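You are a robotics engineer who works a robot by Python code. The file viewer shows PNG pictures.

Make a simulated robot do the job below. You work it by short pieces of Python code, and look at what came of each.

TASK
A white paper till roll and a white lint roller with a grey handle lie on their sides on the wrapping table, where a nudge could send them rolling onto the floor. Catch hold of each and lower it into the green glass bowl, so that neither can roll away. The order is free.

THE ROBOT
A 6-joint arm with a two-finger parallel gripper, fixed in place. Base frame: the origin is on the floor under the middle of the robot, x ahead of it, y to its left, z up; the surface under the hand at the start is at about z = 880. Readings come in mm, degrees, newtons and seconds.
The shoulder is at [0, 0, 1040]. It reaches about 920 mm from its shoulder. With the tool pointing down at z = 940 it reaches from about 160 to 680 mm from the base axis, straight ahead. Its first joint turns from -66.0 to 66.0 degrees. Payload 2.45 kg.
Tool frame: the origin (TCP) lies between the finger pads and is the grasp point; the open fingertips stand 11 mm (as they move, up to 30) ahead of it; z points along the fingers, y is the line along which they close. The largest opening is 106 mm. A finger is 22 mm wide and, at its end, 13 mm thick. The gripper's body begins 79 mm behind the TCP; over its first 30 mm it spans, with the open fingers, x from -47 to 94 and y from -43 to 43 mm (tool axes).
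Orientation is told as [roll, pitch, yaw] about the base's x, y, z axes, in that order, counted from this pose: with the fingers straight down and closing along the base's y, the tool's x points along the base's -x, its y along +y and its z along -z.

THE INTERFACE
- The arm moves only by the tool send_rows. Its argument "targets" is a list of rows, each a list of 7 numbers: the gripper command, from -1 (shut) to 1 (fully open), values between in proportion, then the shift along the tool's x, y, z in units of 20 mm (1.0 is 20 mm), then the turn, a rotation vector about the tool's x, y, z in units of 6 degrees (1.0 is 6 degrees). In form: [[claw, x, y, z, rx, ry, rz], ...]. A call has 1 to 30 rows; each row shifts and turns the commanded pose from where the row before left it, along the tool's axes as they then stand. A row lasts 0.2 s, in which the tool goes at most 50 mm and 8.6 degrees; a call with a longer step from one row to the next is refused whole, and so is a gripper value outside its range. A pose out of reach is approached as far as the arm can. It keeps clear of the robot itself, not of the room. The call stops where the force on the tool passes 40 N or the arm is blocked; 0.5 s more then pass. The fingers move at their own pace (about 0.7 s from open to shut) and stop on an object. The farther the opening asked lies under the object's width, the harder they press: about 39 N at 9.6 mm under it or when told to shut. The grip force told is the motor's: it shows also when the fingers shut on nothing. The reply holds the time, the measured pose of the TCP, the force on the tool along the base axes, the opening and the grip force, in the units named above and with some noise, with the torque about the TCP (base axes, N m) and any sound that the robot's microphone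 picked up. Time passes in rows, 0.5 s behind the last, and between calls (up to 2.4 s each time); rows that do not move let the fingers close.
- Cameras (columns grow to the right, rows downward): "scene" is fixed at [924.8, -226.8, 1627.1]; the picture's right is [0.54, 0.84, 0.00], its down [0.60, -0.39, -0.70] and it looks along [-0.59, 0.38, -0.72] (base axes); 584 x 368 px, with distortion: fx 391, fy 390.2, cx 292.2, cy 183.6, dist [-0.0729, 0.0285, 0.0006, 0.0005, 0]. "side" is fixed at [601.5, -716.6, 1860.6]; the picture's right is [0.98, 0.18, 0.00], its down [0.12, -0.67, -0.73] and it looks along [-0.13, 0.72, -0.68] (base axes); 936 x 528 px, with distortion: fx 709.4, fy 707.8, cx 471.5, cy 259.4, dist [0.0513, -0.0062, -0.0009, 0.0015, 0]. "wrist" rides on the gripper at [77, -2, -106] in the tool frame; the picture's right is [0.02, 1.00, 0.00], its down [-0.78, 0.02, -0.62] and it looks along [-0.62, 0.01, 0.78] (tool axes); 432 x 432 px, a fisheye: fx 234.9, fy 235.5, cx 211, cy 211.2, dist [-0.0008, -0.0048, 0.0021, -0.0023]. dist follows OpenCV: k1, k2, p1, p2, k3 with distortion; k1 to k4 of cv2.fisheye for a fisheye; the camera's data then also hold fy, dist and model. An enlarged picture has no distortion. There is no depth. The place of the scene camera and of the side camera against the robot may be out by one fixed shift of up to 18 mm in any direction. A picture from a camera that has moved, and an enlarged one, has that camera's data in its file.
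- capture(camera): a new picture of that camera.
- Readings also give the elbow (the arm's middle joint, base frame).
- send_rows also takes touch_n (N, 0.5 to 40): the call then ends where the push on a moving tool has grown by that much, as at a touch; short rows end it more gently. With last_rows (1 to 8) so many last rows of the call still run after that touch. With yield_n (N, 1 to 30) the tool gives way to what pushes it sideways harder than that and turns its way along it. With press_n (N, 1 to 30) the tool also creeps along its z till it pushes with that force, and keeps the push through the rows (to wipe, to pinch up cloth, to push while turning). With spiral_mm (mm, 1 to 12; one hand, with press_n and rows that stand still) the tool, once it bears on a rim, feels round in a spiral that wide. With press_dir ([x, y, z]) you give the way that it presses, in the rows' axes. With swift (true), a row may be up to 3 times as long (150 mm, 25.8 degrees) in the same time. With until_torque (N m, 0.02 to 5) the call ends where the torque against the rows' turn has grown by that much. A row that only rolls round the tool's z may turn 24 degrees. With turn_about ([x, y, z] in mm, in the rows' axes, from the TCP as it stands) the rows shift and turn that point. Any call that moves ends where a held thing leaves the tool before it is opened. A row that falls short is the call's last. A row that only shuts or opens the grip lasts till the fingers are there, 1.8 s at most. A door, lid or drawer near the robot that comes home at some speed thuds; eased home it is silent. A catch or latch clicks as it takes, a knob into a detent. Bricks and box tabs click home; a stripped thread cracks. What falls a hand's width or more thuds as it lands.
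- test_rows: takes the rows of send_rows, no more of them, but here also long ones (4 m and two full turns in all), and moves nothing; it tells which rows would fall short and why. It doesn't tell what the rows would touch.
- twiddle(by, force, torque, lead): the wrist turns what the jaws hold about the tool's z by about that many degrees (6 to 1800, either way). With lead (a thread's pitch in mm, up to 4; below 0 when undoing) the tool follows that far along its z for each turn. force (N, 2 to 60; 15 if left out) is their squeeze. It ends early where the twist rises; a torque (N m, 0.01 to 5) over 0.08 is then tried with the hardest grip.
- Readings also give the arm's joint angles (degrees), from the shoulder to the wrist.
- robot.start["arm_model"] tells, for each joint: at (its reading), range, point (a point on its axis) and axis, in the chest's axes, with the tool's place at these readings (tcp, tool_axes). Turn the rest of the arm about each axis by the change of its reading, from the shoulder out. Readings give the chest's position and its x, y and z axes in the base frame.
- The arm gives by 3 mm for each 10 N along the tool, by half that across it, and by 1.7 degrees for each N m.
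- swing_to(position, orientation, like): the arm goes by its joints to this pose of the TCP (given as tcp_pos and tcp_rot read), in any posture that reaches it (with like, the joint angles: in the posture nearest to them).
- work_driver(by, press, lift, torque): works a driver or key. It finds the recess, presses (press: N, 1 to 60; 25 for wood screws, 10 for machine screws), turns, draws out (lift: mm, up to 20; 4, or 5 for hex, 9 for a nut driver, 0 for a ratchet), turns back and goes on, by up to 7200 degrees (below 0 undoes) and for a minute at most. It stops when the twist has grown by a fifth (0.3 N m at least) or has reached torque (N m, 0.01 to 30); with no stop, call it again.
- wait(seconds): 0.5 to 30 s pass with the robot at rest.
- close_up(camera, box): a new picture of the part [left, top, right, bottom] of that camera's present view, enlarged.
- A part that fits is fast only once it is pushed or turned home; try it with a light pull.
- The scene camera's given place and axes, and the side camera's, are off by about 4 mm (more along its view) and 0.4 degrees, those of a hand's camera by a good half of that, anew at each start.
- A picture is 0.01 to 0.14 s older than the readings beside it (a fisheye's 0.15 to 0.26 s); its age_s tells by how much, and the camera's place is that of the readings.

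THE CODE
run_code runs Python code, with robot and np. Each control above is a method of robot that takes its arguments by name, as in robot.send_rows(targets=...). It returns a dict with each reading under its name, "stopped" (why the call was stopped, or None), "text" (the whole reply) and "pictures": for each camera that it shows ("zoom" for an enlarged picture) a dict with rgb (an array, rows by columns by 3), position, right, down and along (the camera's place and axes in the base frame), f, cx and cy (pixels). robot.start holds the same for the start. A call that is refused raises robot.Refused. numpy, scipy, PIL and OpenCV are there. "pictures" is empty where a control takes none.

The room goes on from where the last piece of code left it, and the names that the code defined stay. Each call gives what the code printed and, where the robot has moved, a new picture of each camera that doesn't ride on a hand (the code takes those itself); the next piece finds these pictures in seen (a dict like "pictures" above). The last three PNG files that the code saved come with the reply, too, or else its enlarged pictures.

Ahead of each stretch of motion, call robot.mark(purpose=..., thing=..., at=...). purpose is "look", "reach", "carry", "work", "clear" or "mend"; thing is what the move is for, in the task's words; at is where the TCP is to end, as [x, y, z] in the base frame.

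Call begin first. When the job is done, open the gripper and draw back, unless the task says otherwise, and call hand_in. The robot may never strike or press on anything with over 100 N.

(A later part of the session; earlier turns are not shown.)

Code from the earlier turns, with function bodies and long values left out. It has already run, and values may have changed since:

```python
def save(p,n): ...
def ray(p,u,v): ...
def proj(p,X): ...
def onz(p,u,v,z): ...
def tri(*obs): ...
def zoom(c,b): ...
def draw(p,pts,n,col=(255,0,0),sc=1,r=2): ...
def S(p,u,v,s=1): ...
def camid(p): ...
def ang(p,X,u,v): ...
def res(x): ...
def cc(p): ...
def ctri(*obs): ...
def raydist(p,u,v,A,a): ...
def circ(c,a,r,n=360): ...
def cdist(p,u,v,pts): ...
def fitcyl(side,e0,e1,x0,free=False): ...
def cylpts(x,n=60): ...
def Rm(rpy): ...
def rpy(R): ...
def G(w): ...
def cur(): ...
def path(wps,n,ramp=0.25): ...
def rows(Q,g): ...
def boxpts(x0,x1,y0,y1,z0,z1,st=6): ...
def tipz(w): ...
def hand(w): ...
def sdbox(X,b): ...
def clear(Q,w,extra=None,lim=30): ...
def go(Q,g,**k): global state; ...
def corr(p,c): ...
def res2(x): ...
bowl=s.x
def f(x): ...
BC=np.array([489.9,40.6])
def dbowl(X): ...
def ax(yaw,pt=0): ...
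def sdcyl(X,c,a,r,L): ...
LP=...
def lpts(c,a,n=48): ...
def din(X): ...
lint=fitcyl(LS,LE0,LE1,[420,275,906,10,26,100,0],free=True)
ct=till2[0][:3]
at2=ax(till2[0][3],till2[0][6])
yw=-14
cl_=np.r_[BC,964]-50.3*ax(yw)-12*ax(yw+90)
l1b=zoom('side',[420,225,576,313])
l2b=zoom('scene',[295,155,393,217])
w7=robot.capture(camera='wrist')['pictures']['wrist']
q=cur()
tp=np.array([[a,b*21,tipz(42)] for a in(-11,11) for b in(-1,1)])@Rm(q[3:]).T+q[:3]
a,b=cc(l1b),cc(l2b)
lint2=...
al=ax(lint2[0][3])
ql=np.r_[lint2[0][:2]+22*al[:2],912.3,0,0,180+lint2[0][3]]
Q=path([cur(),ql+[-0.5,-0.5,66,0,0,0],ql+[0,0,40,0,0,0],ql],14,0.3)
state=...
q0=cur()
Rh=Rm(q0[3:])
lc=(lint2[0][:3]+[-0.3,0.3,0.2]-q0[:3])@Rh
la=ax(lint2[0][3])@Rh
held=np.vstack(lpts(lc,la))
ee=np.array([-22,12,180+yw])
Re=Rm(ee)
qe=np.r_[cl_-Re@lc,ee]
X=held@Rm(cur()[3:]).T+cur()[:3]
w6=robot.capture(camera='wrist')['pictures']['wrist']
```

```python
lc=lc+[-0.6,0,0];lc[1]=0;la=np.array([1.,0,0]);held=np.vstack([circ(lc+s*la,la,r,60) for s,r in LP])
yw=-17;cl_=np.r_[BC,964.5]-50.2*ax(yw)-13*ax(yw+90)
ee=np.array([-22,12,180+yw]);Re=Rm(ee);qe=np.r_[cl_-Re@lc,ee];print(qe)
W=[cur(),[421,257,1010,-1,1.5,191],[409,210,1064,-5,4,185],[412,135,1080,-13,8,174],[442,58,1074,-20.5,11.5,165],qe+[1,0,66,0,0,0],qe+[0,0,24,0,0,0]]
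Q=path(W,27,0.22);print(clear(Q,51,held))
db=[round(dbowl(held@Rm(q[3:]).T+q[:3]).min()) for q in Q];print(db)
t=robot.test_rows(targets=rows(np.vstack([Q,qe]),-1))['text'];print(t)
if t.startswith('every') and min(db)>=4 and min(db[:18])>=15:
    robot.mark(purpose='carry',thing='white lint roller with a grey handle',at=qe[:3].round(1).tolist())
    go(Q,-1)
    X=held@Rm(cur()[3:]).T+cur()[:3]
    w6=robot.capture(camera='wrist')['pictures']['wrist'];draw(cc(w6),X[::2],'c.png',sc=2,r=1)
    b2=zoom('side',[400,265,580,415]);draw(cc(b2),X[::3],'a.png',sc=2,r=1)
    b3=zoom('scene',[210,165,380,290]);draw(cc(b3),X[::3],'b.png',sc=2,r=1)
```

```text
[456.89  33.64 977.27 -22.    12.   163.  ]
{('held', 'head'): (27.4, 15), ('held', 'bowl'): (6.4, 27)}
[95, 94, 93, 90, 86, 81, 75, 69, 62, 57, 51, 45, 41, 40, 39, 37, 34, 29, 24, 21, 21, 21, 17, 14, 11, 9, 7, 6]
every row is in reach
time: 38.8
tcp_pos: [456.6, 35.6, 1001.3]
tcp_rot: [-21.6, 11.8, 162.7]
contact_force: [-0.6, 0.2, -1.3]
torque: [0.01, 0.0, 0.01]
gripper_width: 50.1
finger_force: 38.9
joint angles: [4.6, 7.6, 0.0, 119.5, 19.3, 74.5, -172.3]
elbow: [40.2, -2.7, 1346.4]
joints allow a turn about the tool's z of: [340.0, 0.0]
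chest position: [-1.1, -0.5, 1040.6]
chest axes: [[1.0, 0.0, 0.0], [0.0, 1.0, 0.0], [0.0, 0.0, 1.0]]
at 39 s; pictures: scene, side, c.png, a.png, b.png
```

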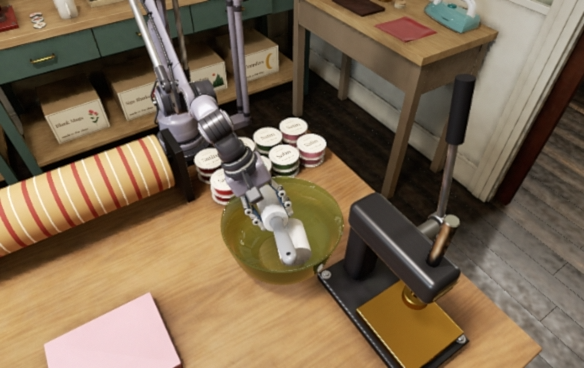

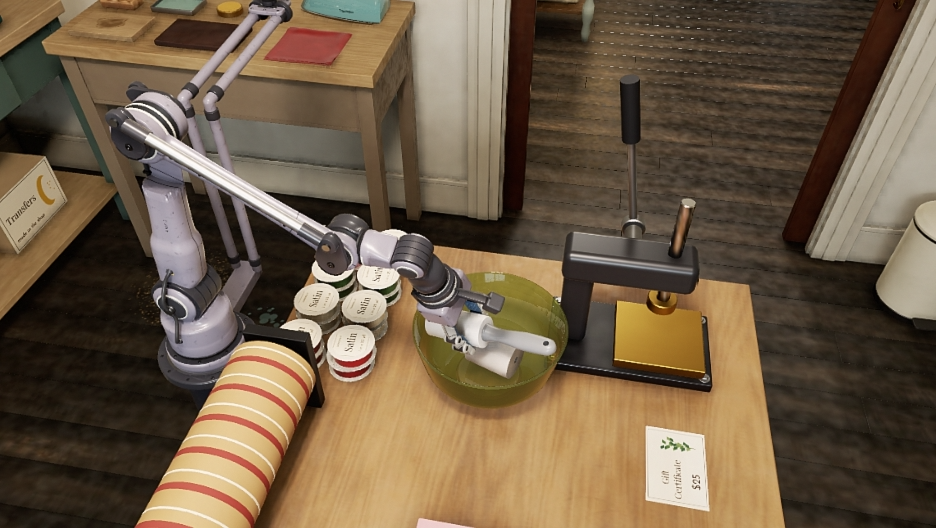

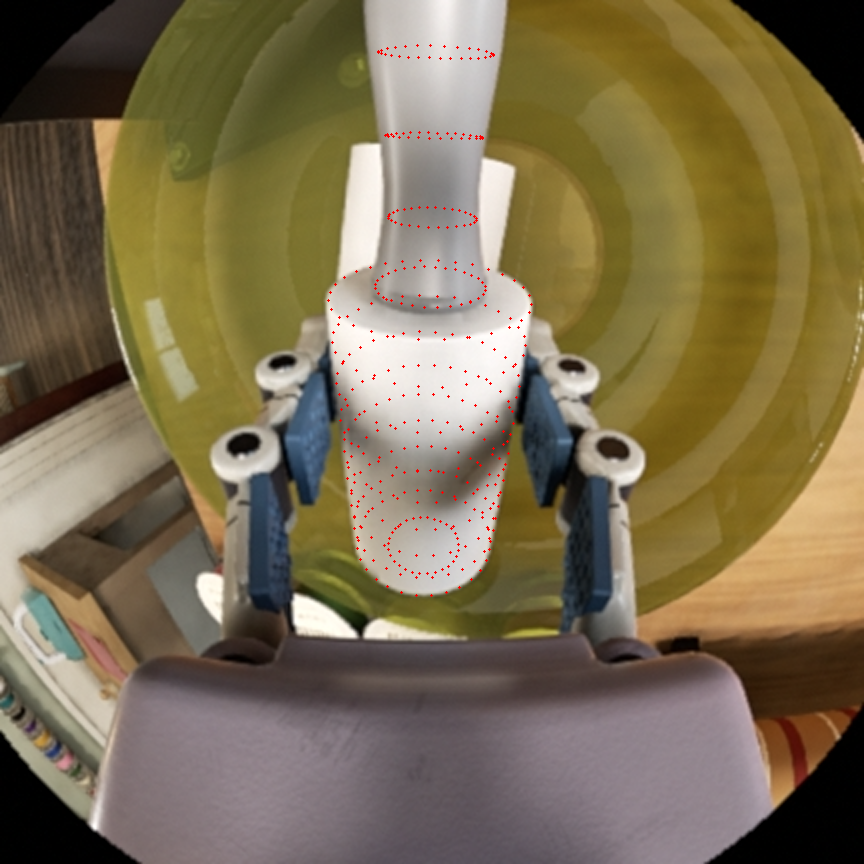

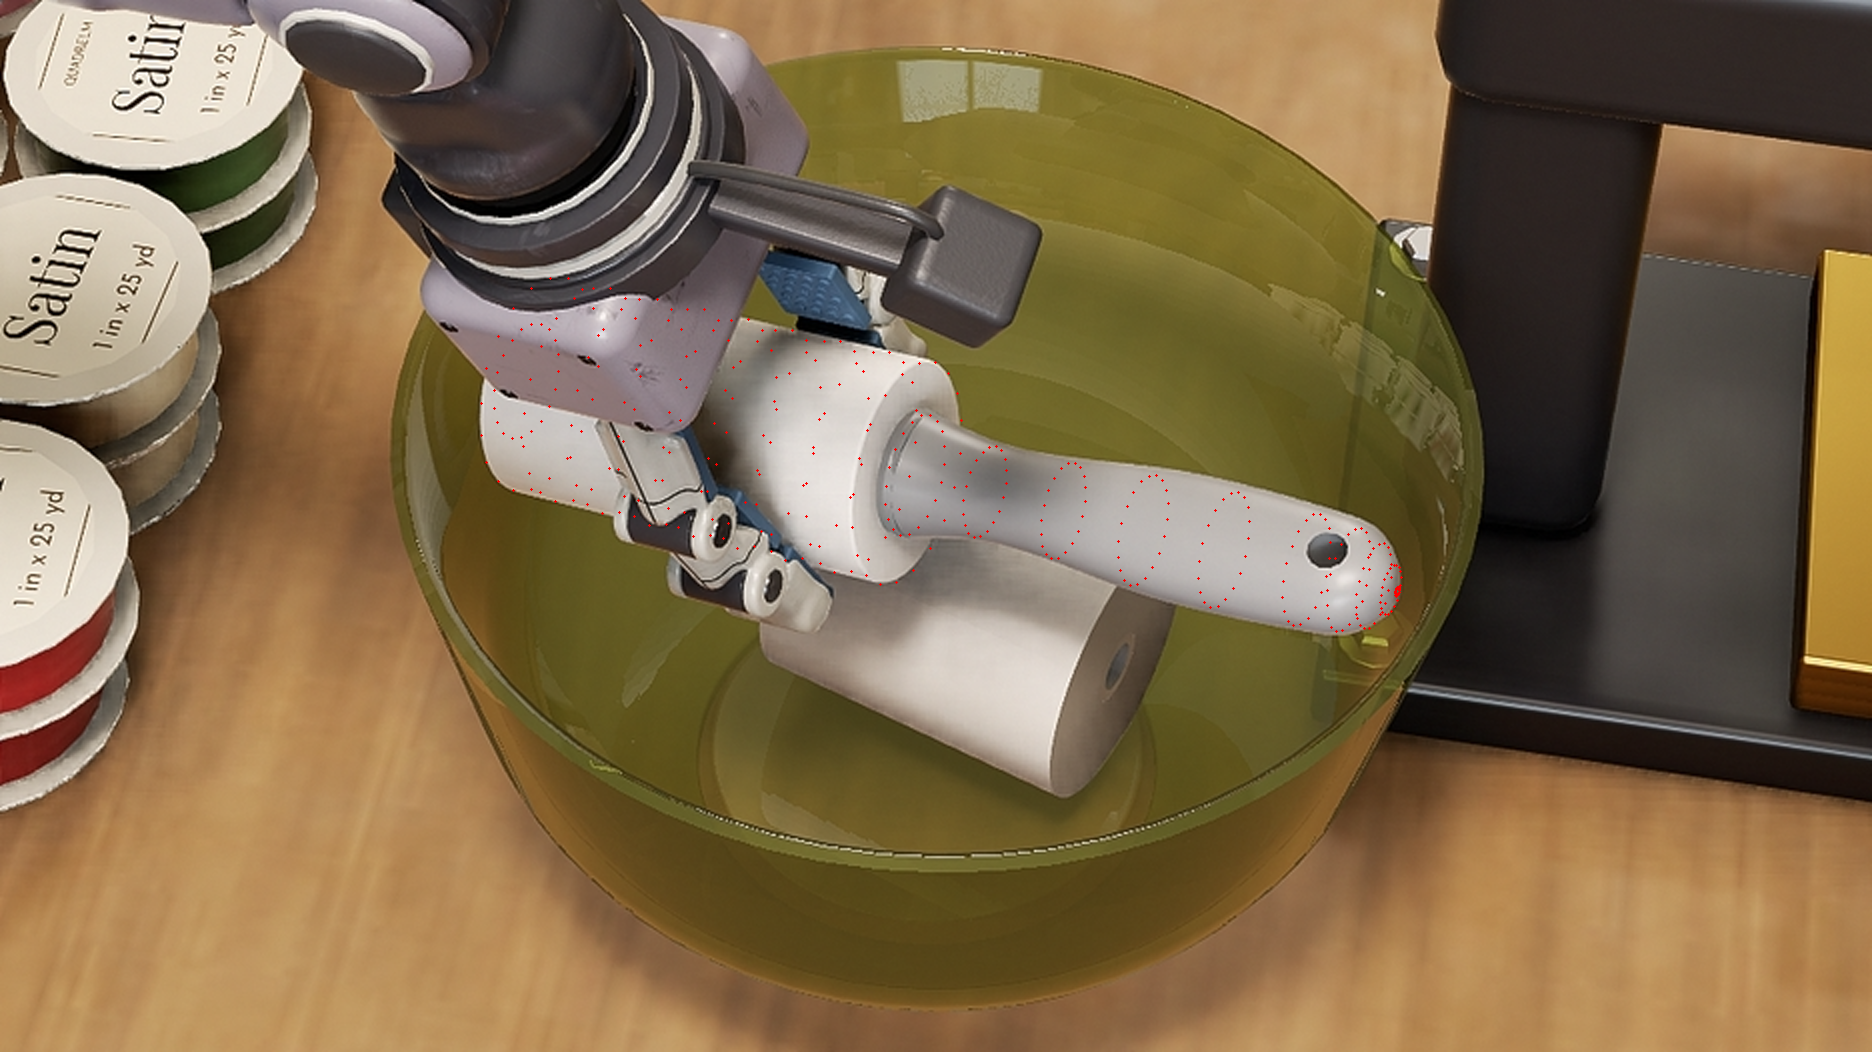

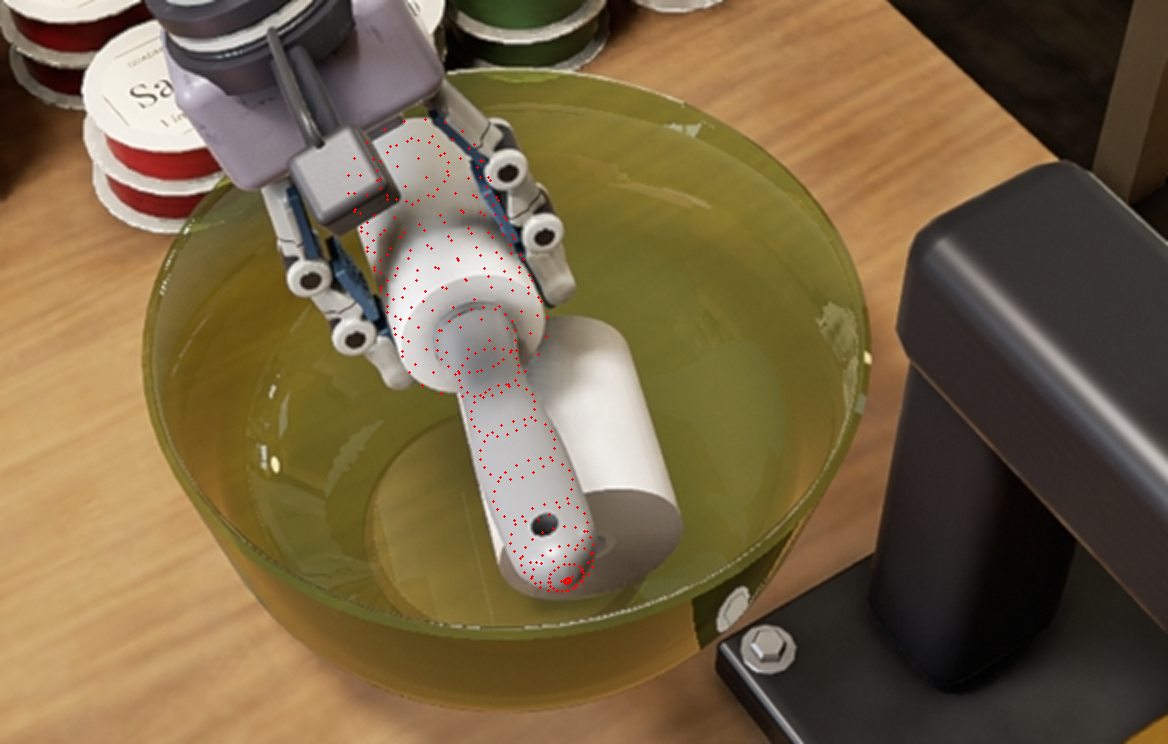

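```python
yw=-18.5;cl_=np.r_[BC,965.5]-50.7*ax(yw)-12.5*ax(yw+90)
ee=np.array([-21.5,11.3,180+yw]);Re=Rm(ee);qe=np.r_[cl_-Re@lc,ee];print(qe)
X=held@Re.T+qe[:3];print(din(X[:600]).min(),din(X[600:]).min(),sdcyl(X,ct,at2,34.1,80).min())
q=cur();Q=np.array([q,(q+qe+[0,0,15,0,0,0])/2]+[qe+[0,0,d,0,0,0] for d in(15,11,8,6,4,2,0,-1.5,-3,-4.5)])
t=robot.test_rows(targets=rows(Q,-1))['text'];print(t)
if t.startswith('every'):
    go(Q,-1,touch_n=2.0)
    X=held@Rm(cur()[3:]).T+cur()[:3];print(din(X[:600]).min(),din(X[600:]).min(),sdcyl(X,ct,at2,34.1,80).min(),X[-1])
    w6=robot.capture(camera='wrist')['pictures']['wrist'];draw(cc(w6),X[::2],'c.png',sc=2,r=1)
    b2=zoom('side',[400,265,580,415]);draw(cc(b2),X[::3],'a.png',sc=2,r=1)
    b3=zoom('scene',[210,165,380,290]);draw(cc(b3),X[::3],'b.png',sc=2,r=1)
```

```text
[456.56  35.16 978.05 -21.5   11.3  161.5 ]
0.06913623024619735 0.056316257356580905 -0.5090516696618579
every row is in reach
time: 41.7
tcp_pos: [455.6, 33.7, 975.8]
tcp_rot: [-22.1, 11.4, 162.0]
contact_force: [0.2, -0.5, -0.3]
torque: [-0.02, 0.01, 0.0]
gripper_width: 50.1
finger_force: 39.1
joint angles: [4.9, 10.3, 0.0, 125.1, 19.6, 74.7, -171.8]
elbow: [54.2, -4.7, 1346.3]
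joints allow a turn about the tool's z of: [340.0, 0.0]
chest position: [-1.1, -0.5, 1040.6]
chest axes: [[1.0, 0.0, 0.0], [0.0, 1.0, 0.0], [0.0, 0.0, 1.0]]
stopped in row 11: the force on the tool changed by as much as was asked; the commanded pose now lies on the row's line, as far along as the tool got
-1.4027203896079168 -0.0142710934030527 -1.3125947523895718 [596.98  -7.73 997.42]
at 42 s; pictures: scene, side, c.png, a.png, b.png
```

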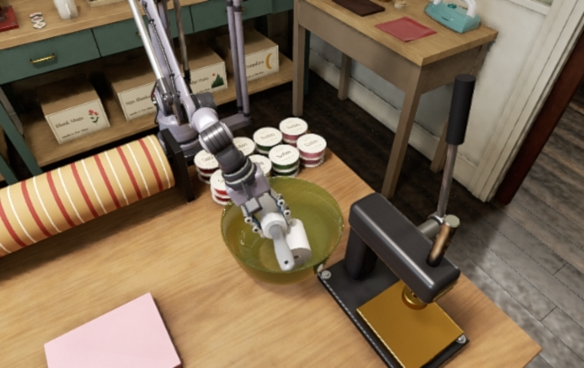

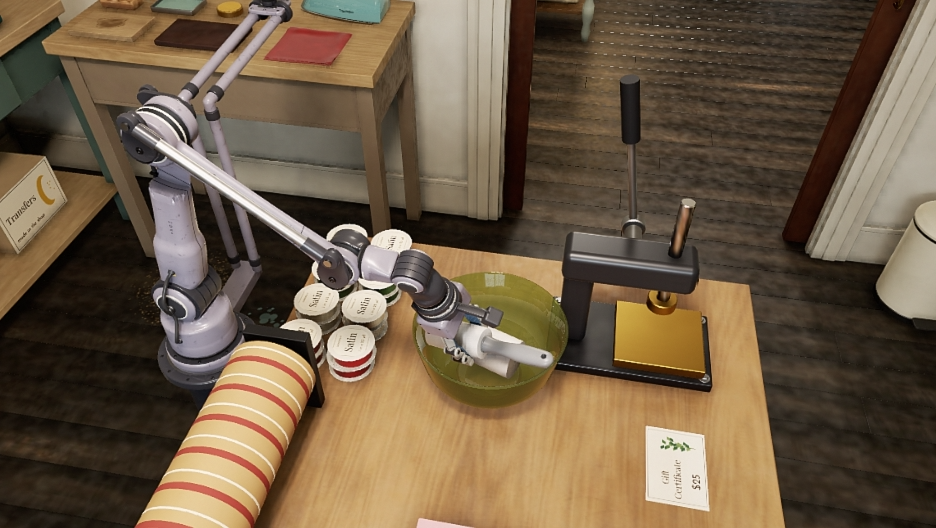

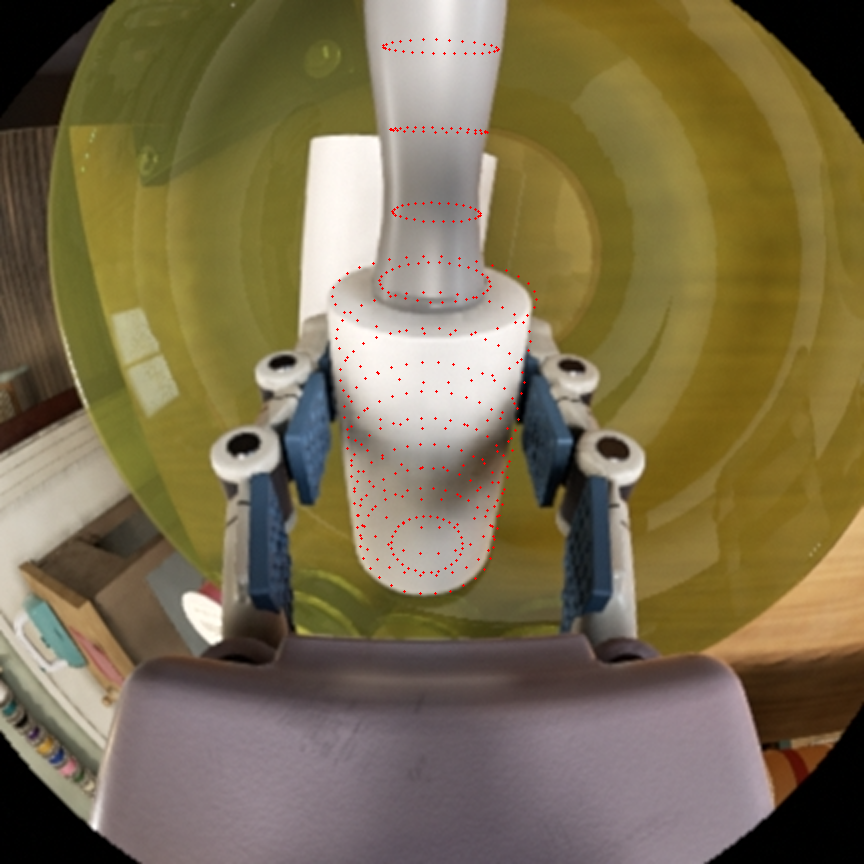

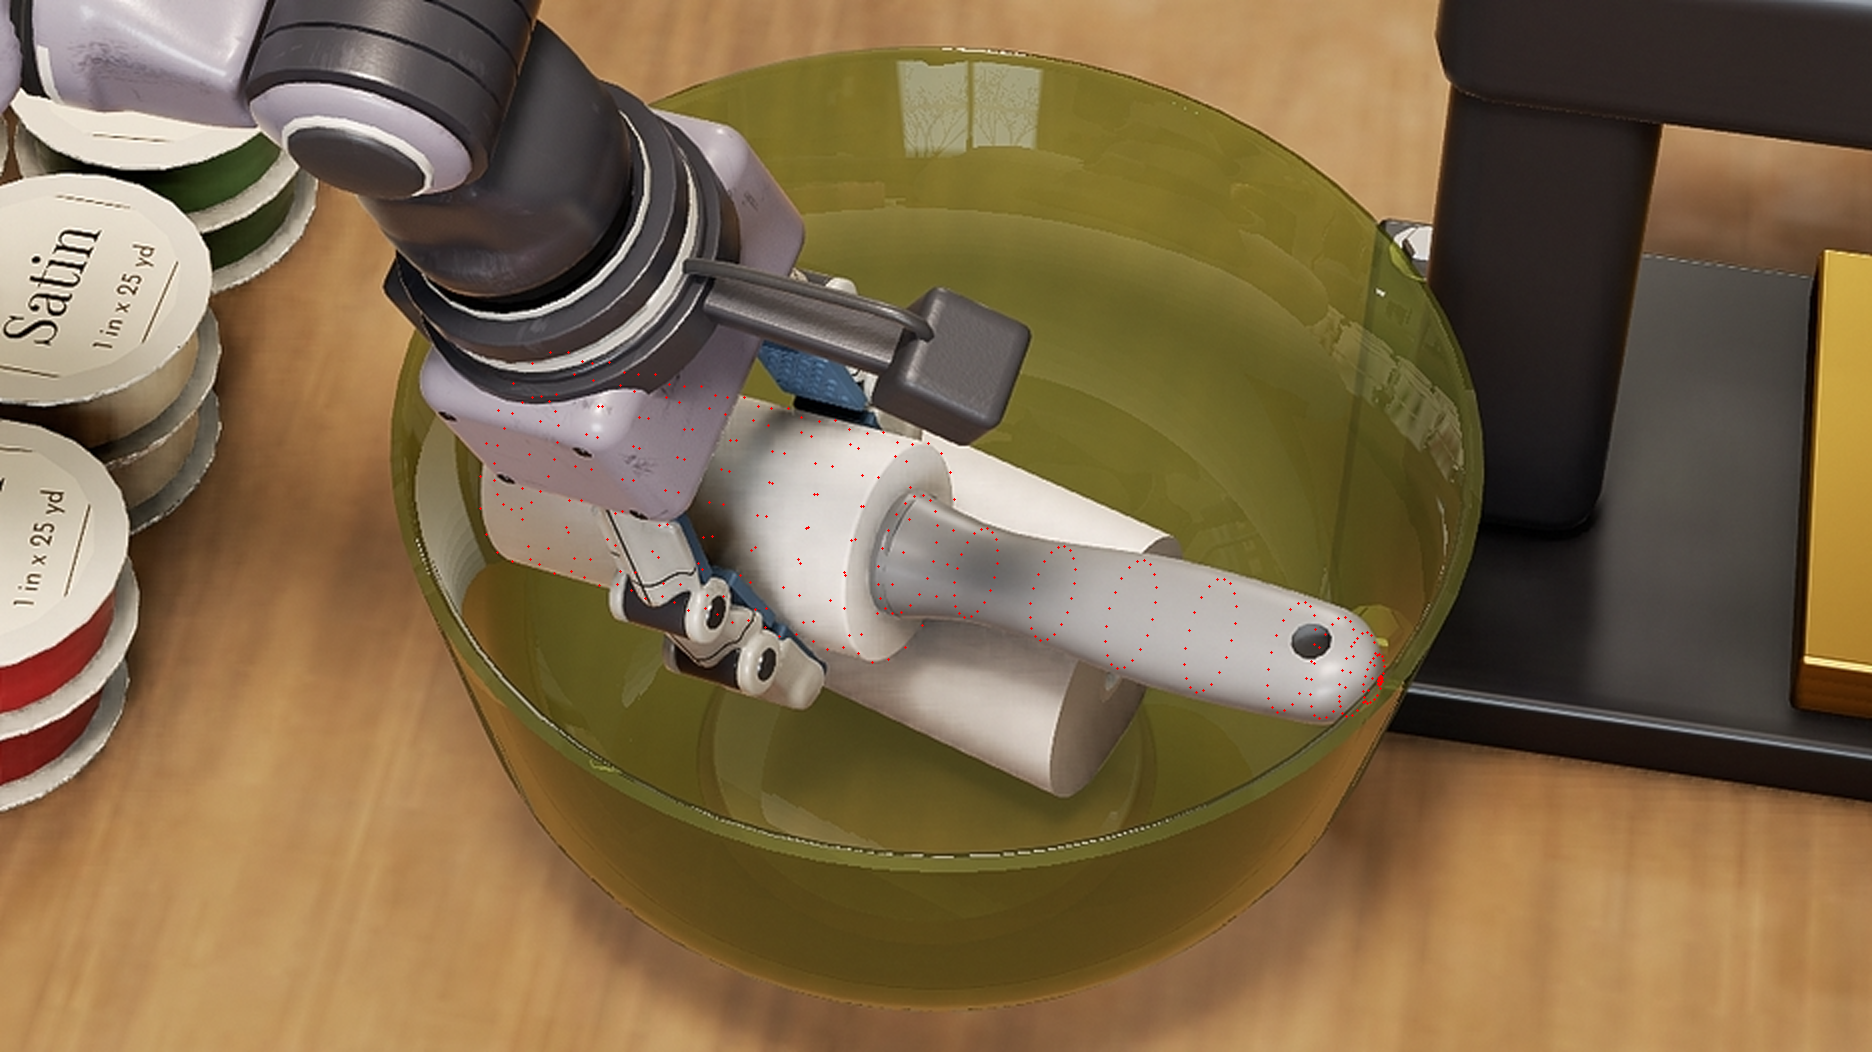

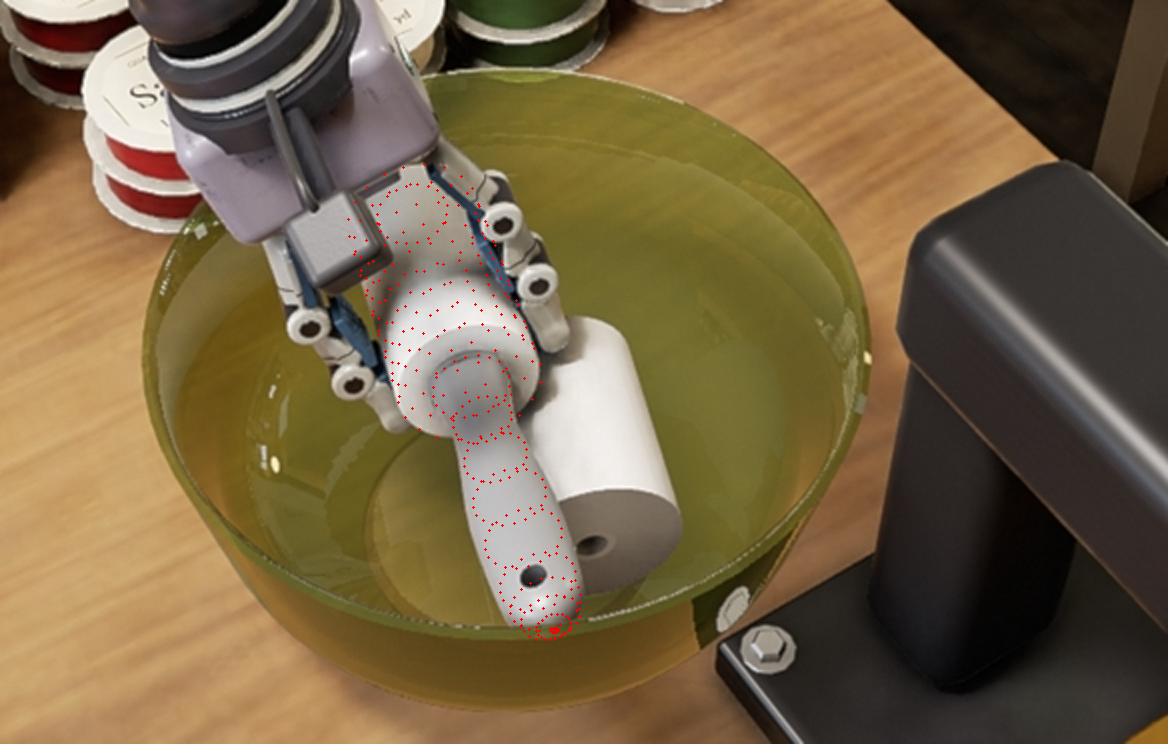

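```python
q=cur();zt=Rm(q[3:])[:,2];qf=np.array([425,-10,1150,-8,4,158.])
print(clear([q],70))
robot.mark(purpose='clear',thing='white lint roller with a grey handle',at=qf[:3].tolist())
state=robot.send_rows(targets=[[G(w),0,0,0,0,0,0] for w in(53,57,62,70)]);print(state['text'])
w6=robot.capture(camera='wrist')['pictures']['wrist'];draw(cc(w6),X[::4],'c.png',sc=2,r=1)
b2=zoom('side',[400,265,580,415]);draw(cc(b2),X[::5],'a.png',sc=1,r=0)
b3=zoom('scene',[210,165,380,290]);draw(cc(b3),X[::5],'b.png',sc=2,r=1)
```

```text
{('knuck', 'bowl'): (15.8, 0), ('body', 'bowl'): (22.1, 0)}
time: 42.6
tcp_pos: [455.6, 33.8, 975.8]
tcp_rot: [-22.1, 11.4, 162.0]
contact_force: [0.1, -0.6, -0.2]
mean force: [0.01, -0.54, -0.05]
torque: [-0.01, 0.0, 0.01]
gripper_width: 69.7
finger_force: 0.1
joint angles: [4.9, 10.3, 0.0, 125.1, 19.6, 74.7, -171.8]
elbow: [54.2, -4.7, 1346.3]
joints allow a turn about the tool's z of: [340.0, 0.0]
chest position: [-1.1, -0.5, 1040.6]
chest axes: [[1.0, 0.0, 0.0], [0.0, 1.0, 0.0], [0.0, 0.0, 1.0]]
at 43 s; pictures: scene, side, c.png, a.png, b.png
```

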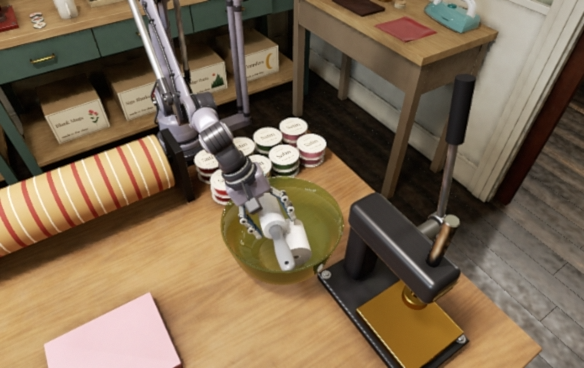

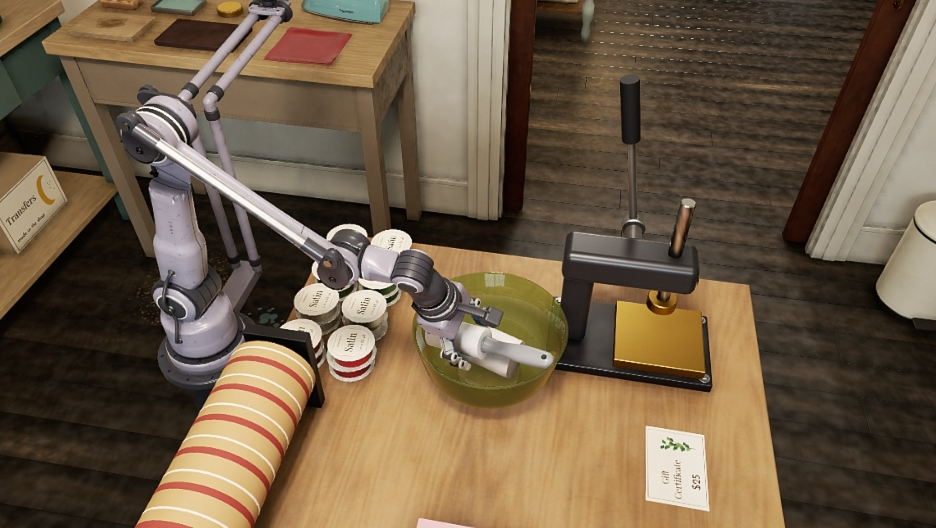

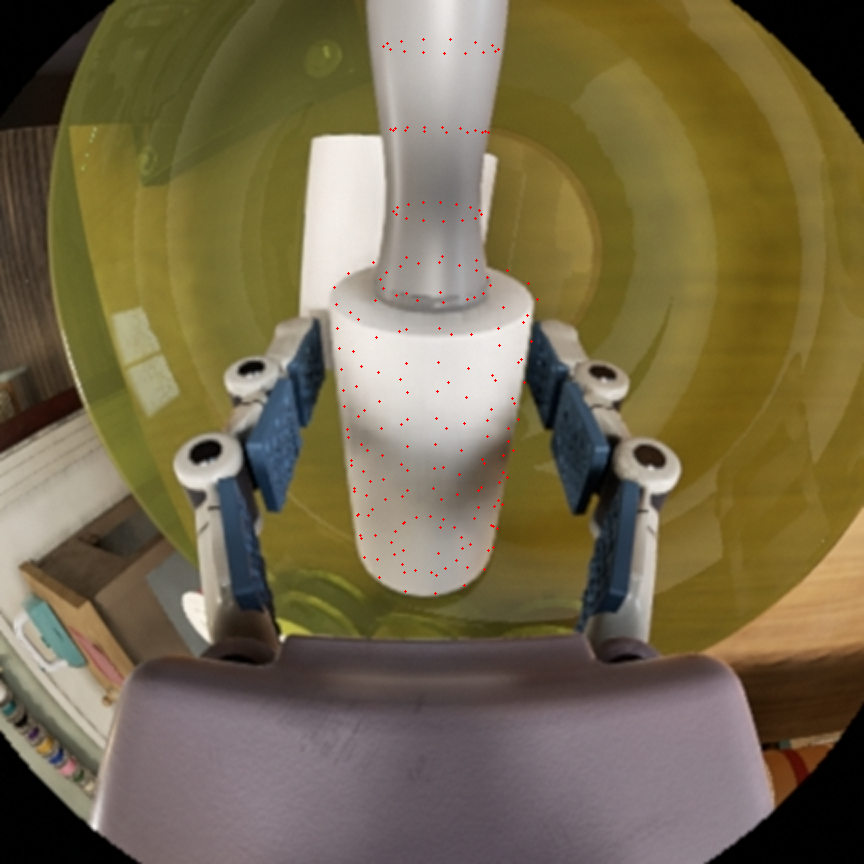

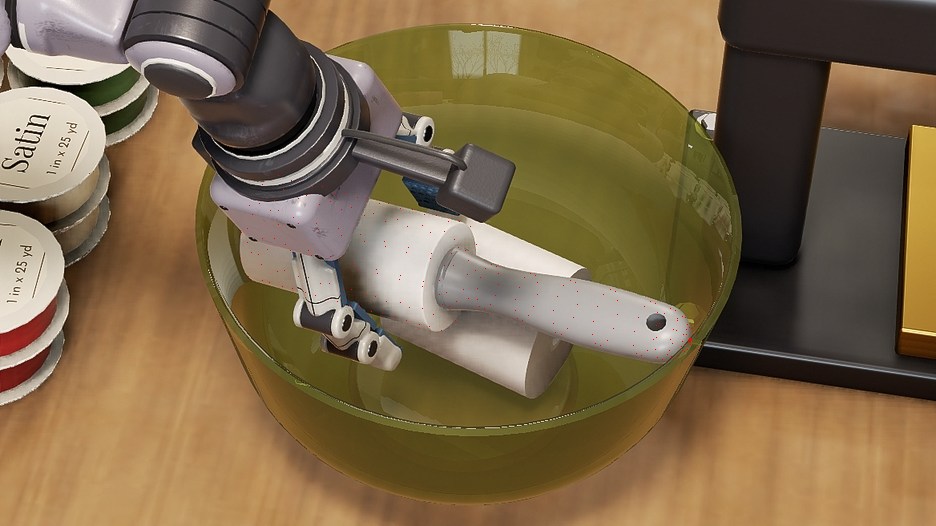

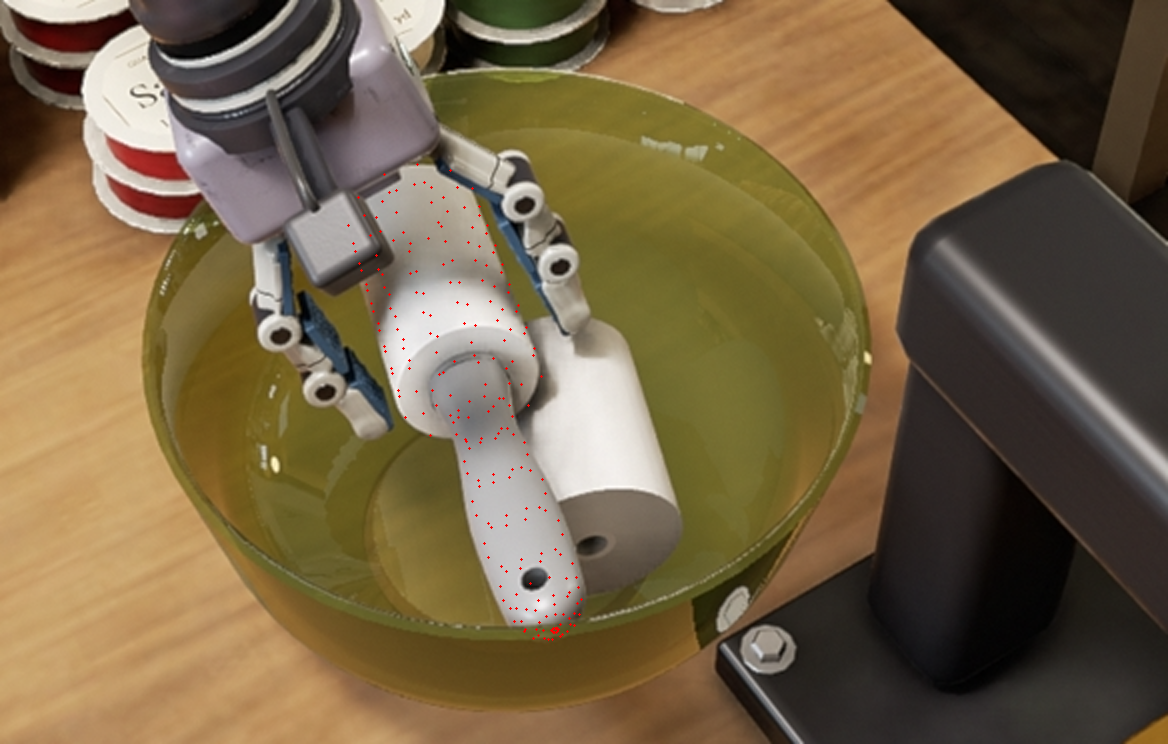

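```python
q=cur();W=[q,np.r_[q[:3]-48*zt,-20.5,11,159.5],qf]
Q=path(W,14,0.3);cl=clear(Q,70);print(cl,clear(Q[8:],106))
Lc=Rm(q[3:])@lc+q[:3];La=Rm(q[3:])@la
dl=[sdcyl(np.vstack(list(hand(70).values()))@Rm(k[3:]).T+k[:3],Lc,La,26,100).min().round(1).item() for k in Q];print(dl)
g=np.r_[np.full(8,G(70)),np.ones(6)]
t=robot.test_rows(targets=rows(Q,g))['text'];print(t)
if t.startswith('every') and min(dl)>4 and min(v[0] for v in cl.values())>6:
    go(Q,g)
    save(robot.capture(camera='wrist')['pictures']['wrist'],'c.png')
    b2=zoom('side',[400,265,580,415]);draw(cc(b2),circ(bowl[:3],[0,0,1],bowl[3],90),'a.png',r=1)
    b3=zoom('scene',[210,165,380,290]);draw(cc(b3),circ(bowl[:3],[0,0,1],bowl[3],90),'b.png',sc=2,r=1)
```

```text
{('knuck', 'bowl'): (12.4, 3), ('body', 'bowl'): (22.1, 0), ('fing', 'bowl'): (24.1, 5)} {}
[9.0, 8.9, 8.5, 8.1, 12.6, 24.2, 38.7, 54.5, 70.8, 87.3, 104.0, 117.9, 127.9, 133.9, 135.9]
every row is in reach
time: 45.9
tcp_pos: [425.4, -7.9, 1150.3]
tcp_rot: [-8.0, 4.2, 158.1]
contact_force: [0.4, 0.0, -0.5]
torque: [0.01, -0.01, -0.03]
gripper_width: 105.4
finger_force: 0.0
joint angles: [4.7, 2.1, 0.0, 85.8, 6.5, 83.6, -163.3]
elbow: [15.2, 1.1, 1351.8]
joints allow a turn about the tool's z of: [330.0, -10.0]
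chest position: [-1.1, -0.5, 1040.6]
chest axes: [[1.0, 0.0, 0.0], [0.0, 1.0, 0.0], [0.0, 0.0, 1.0]]
at 46 s; pictures: scene, side, c.png, a.png, b.png
```

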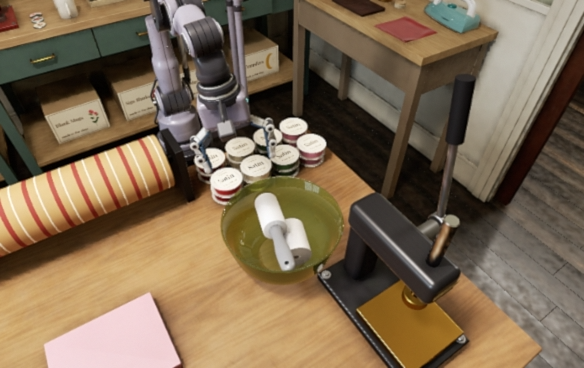

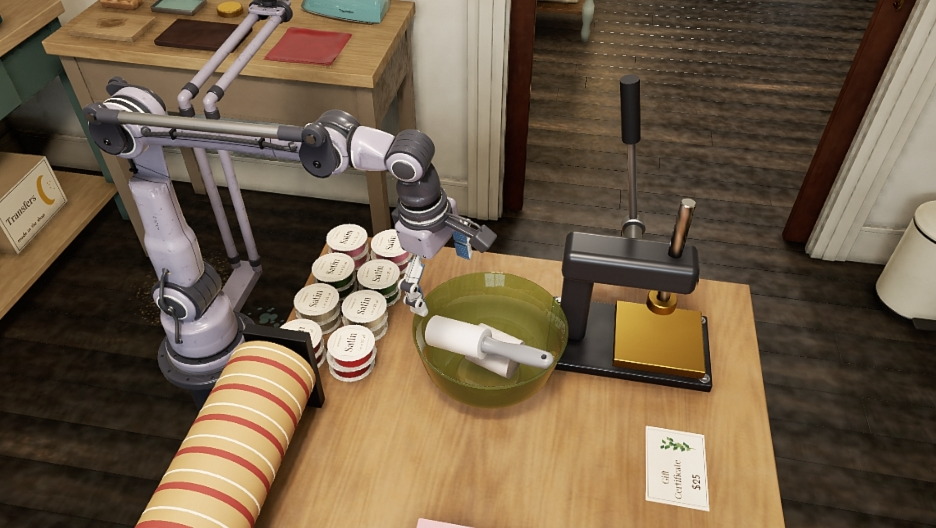

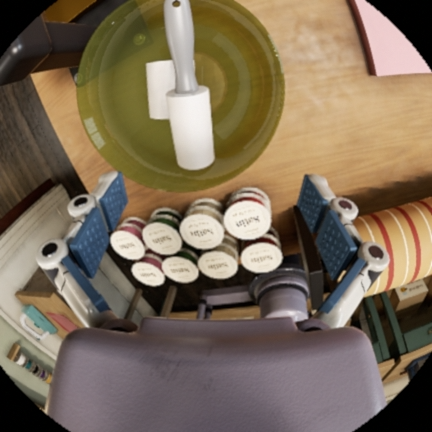

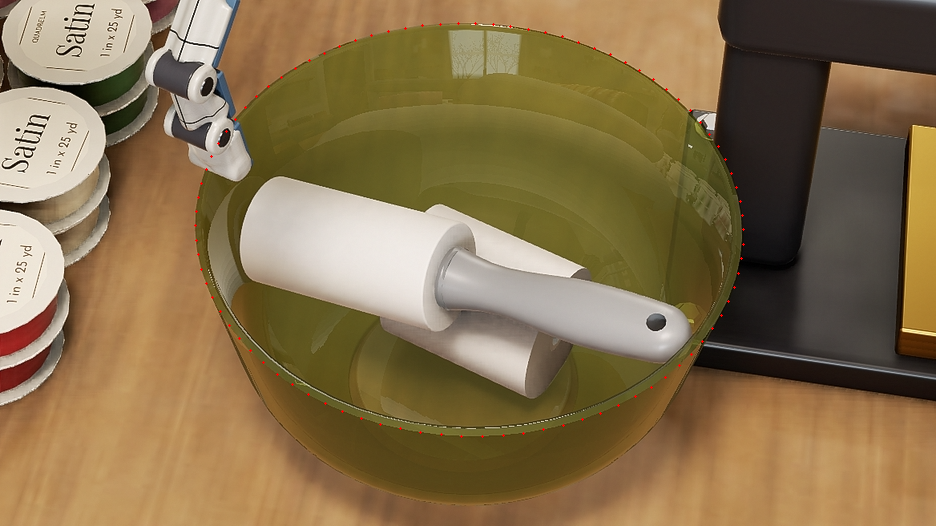

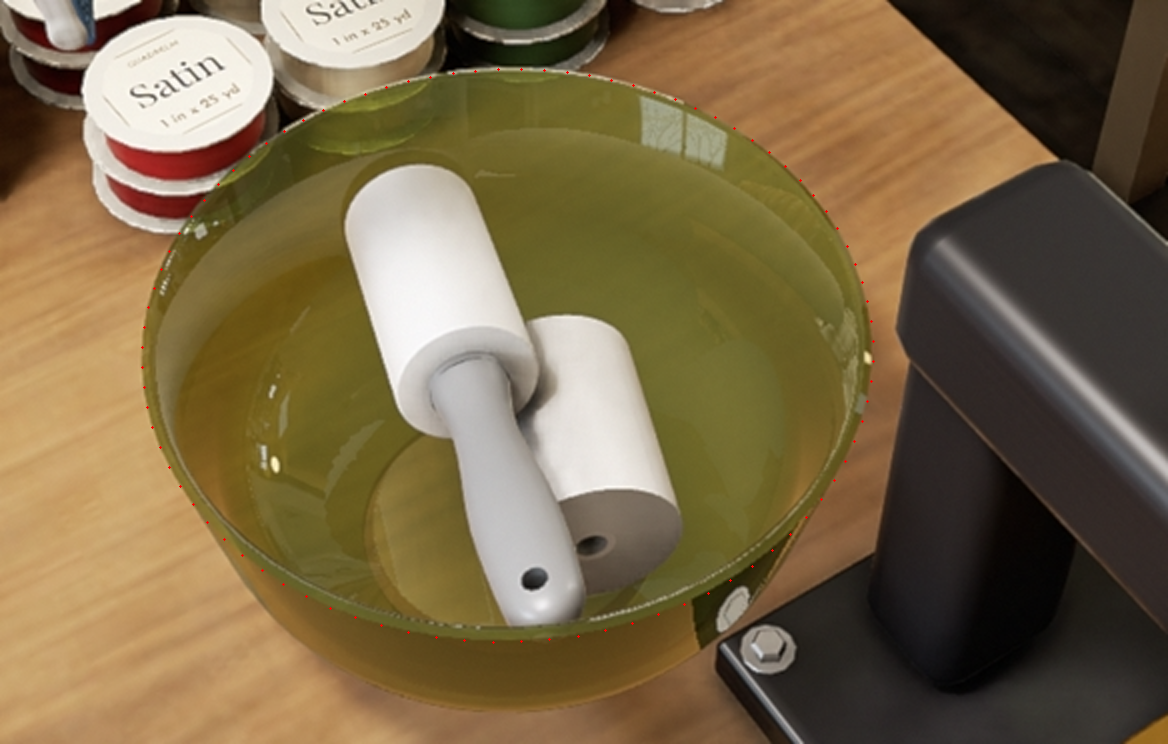

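Request:
hand_in()

```text
Handed in.
```

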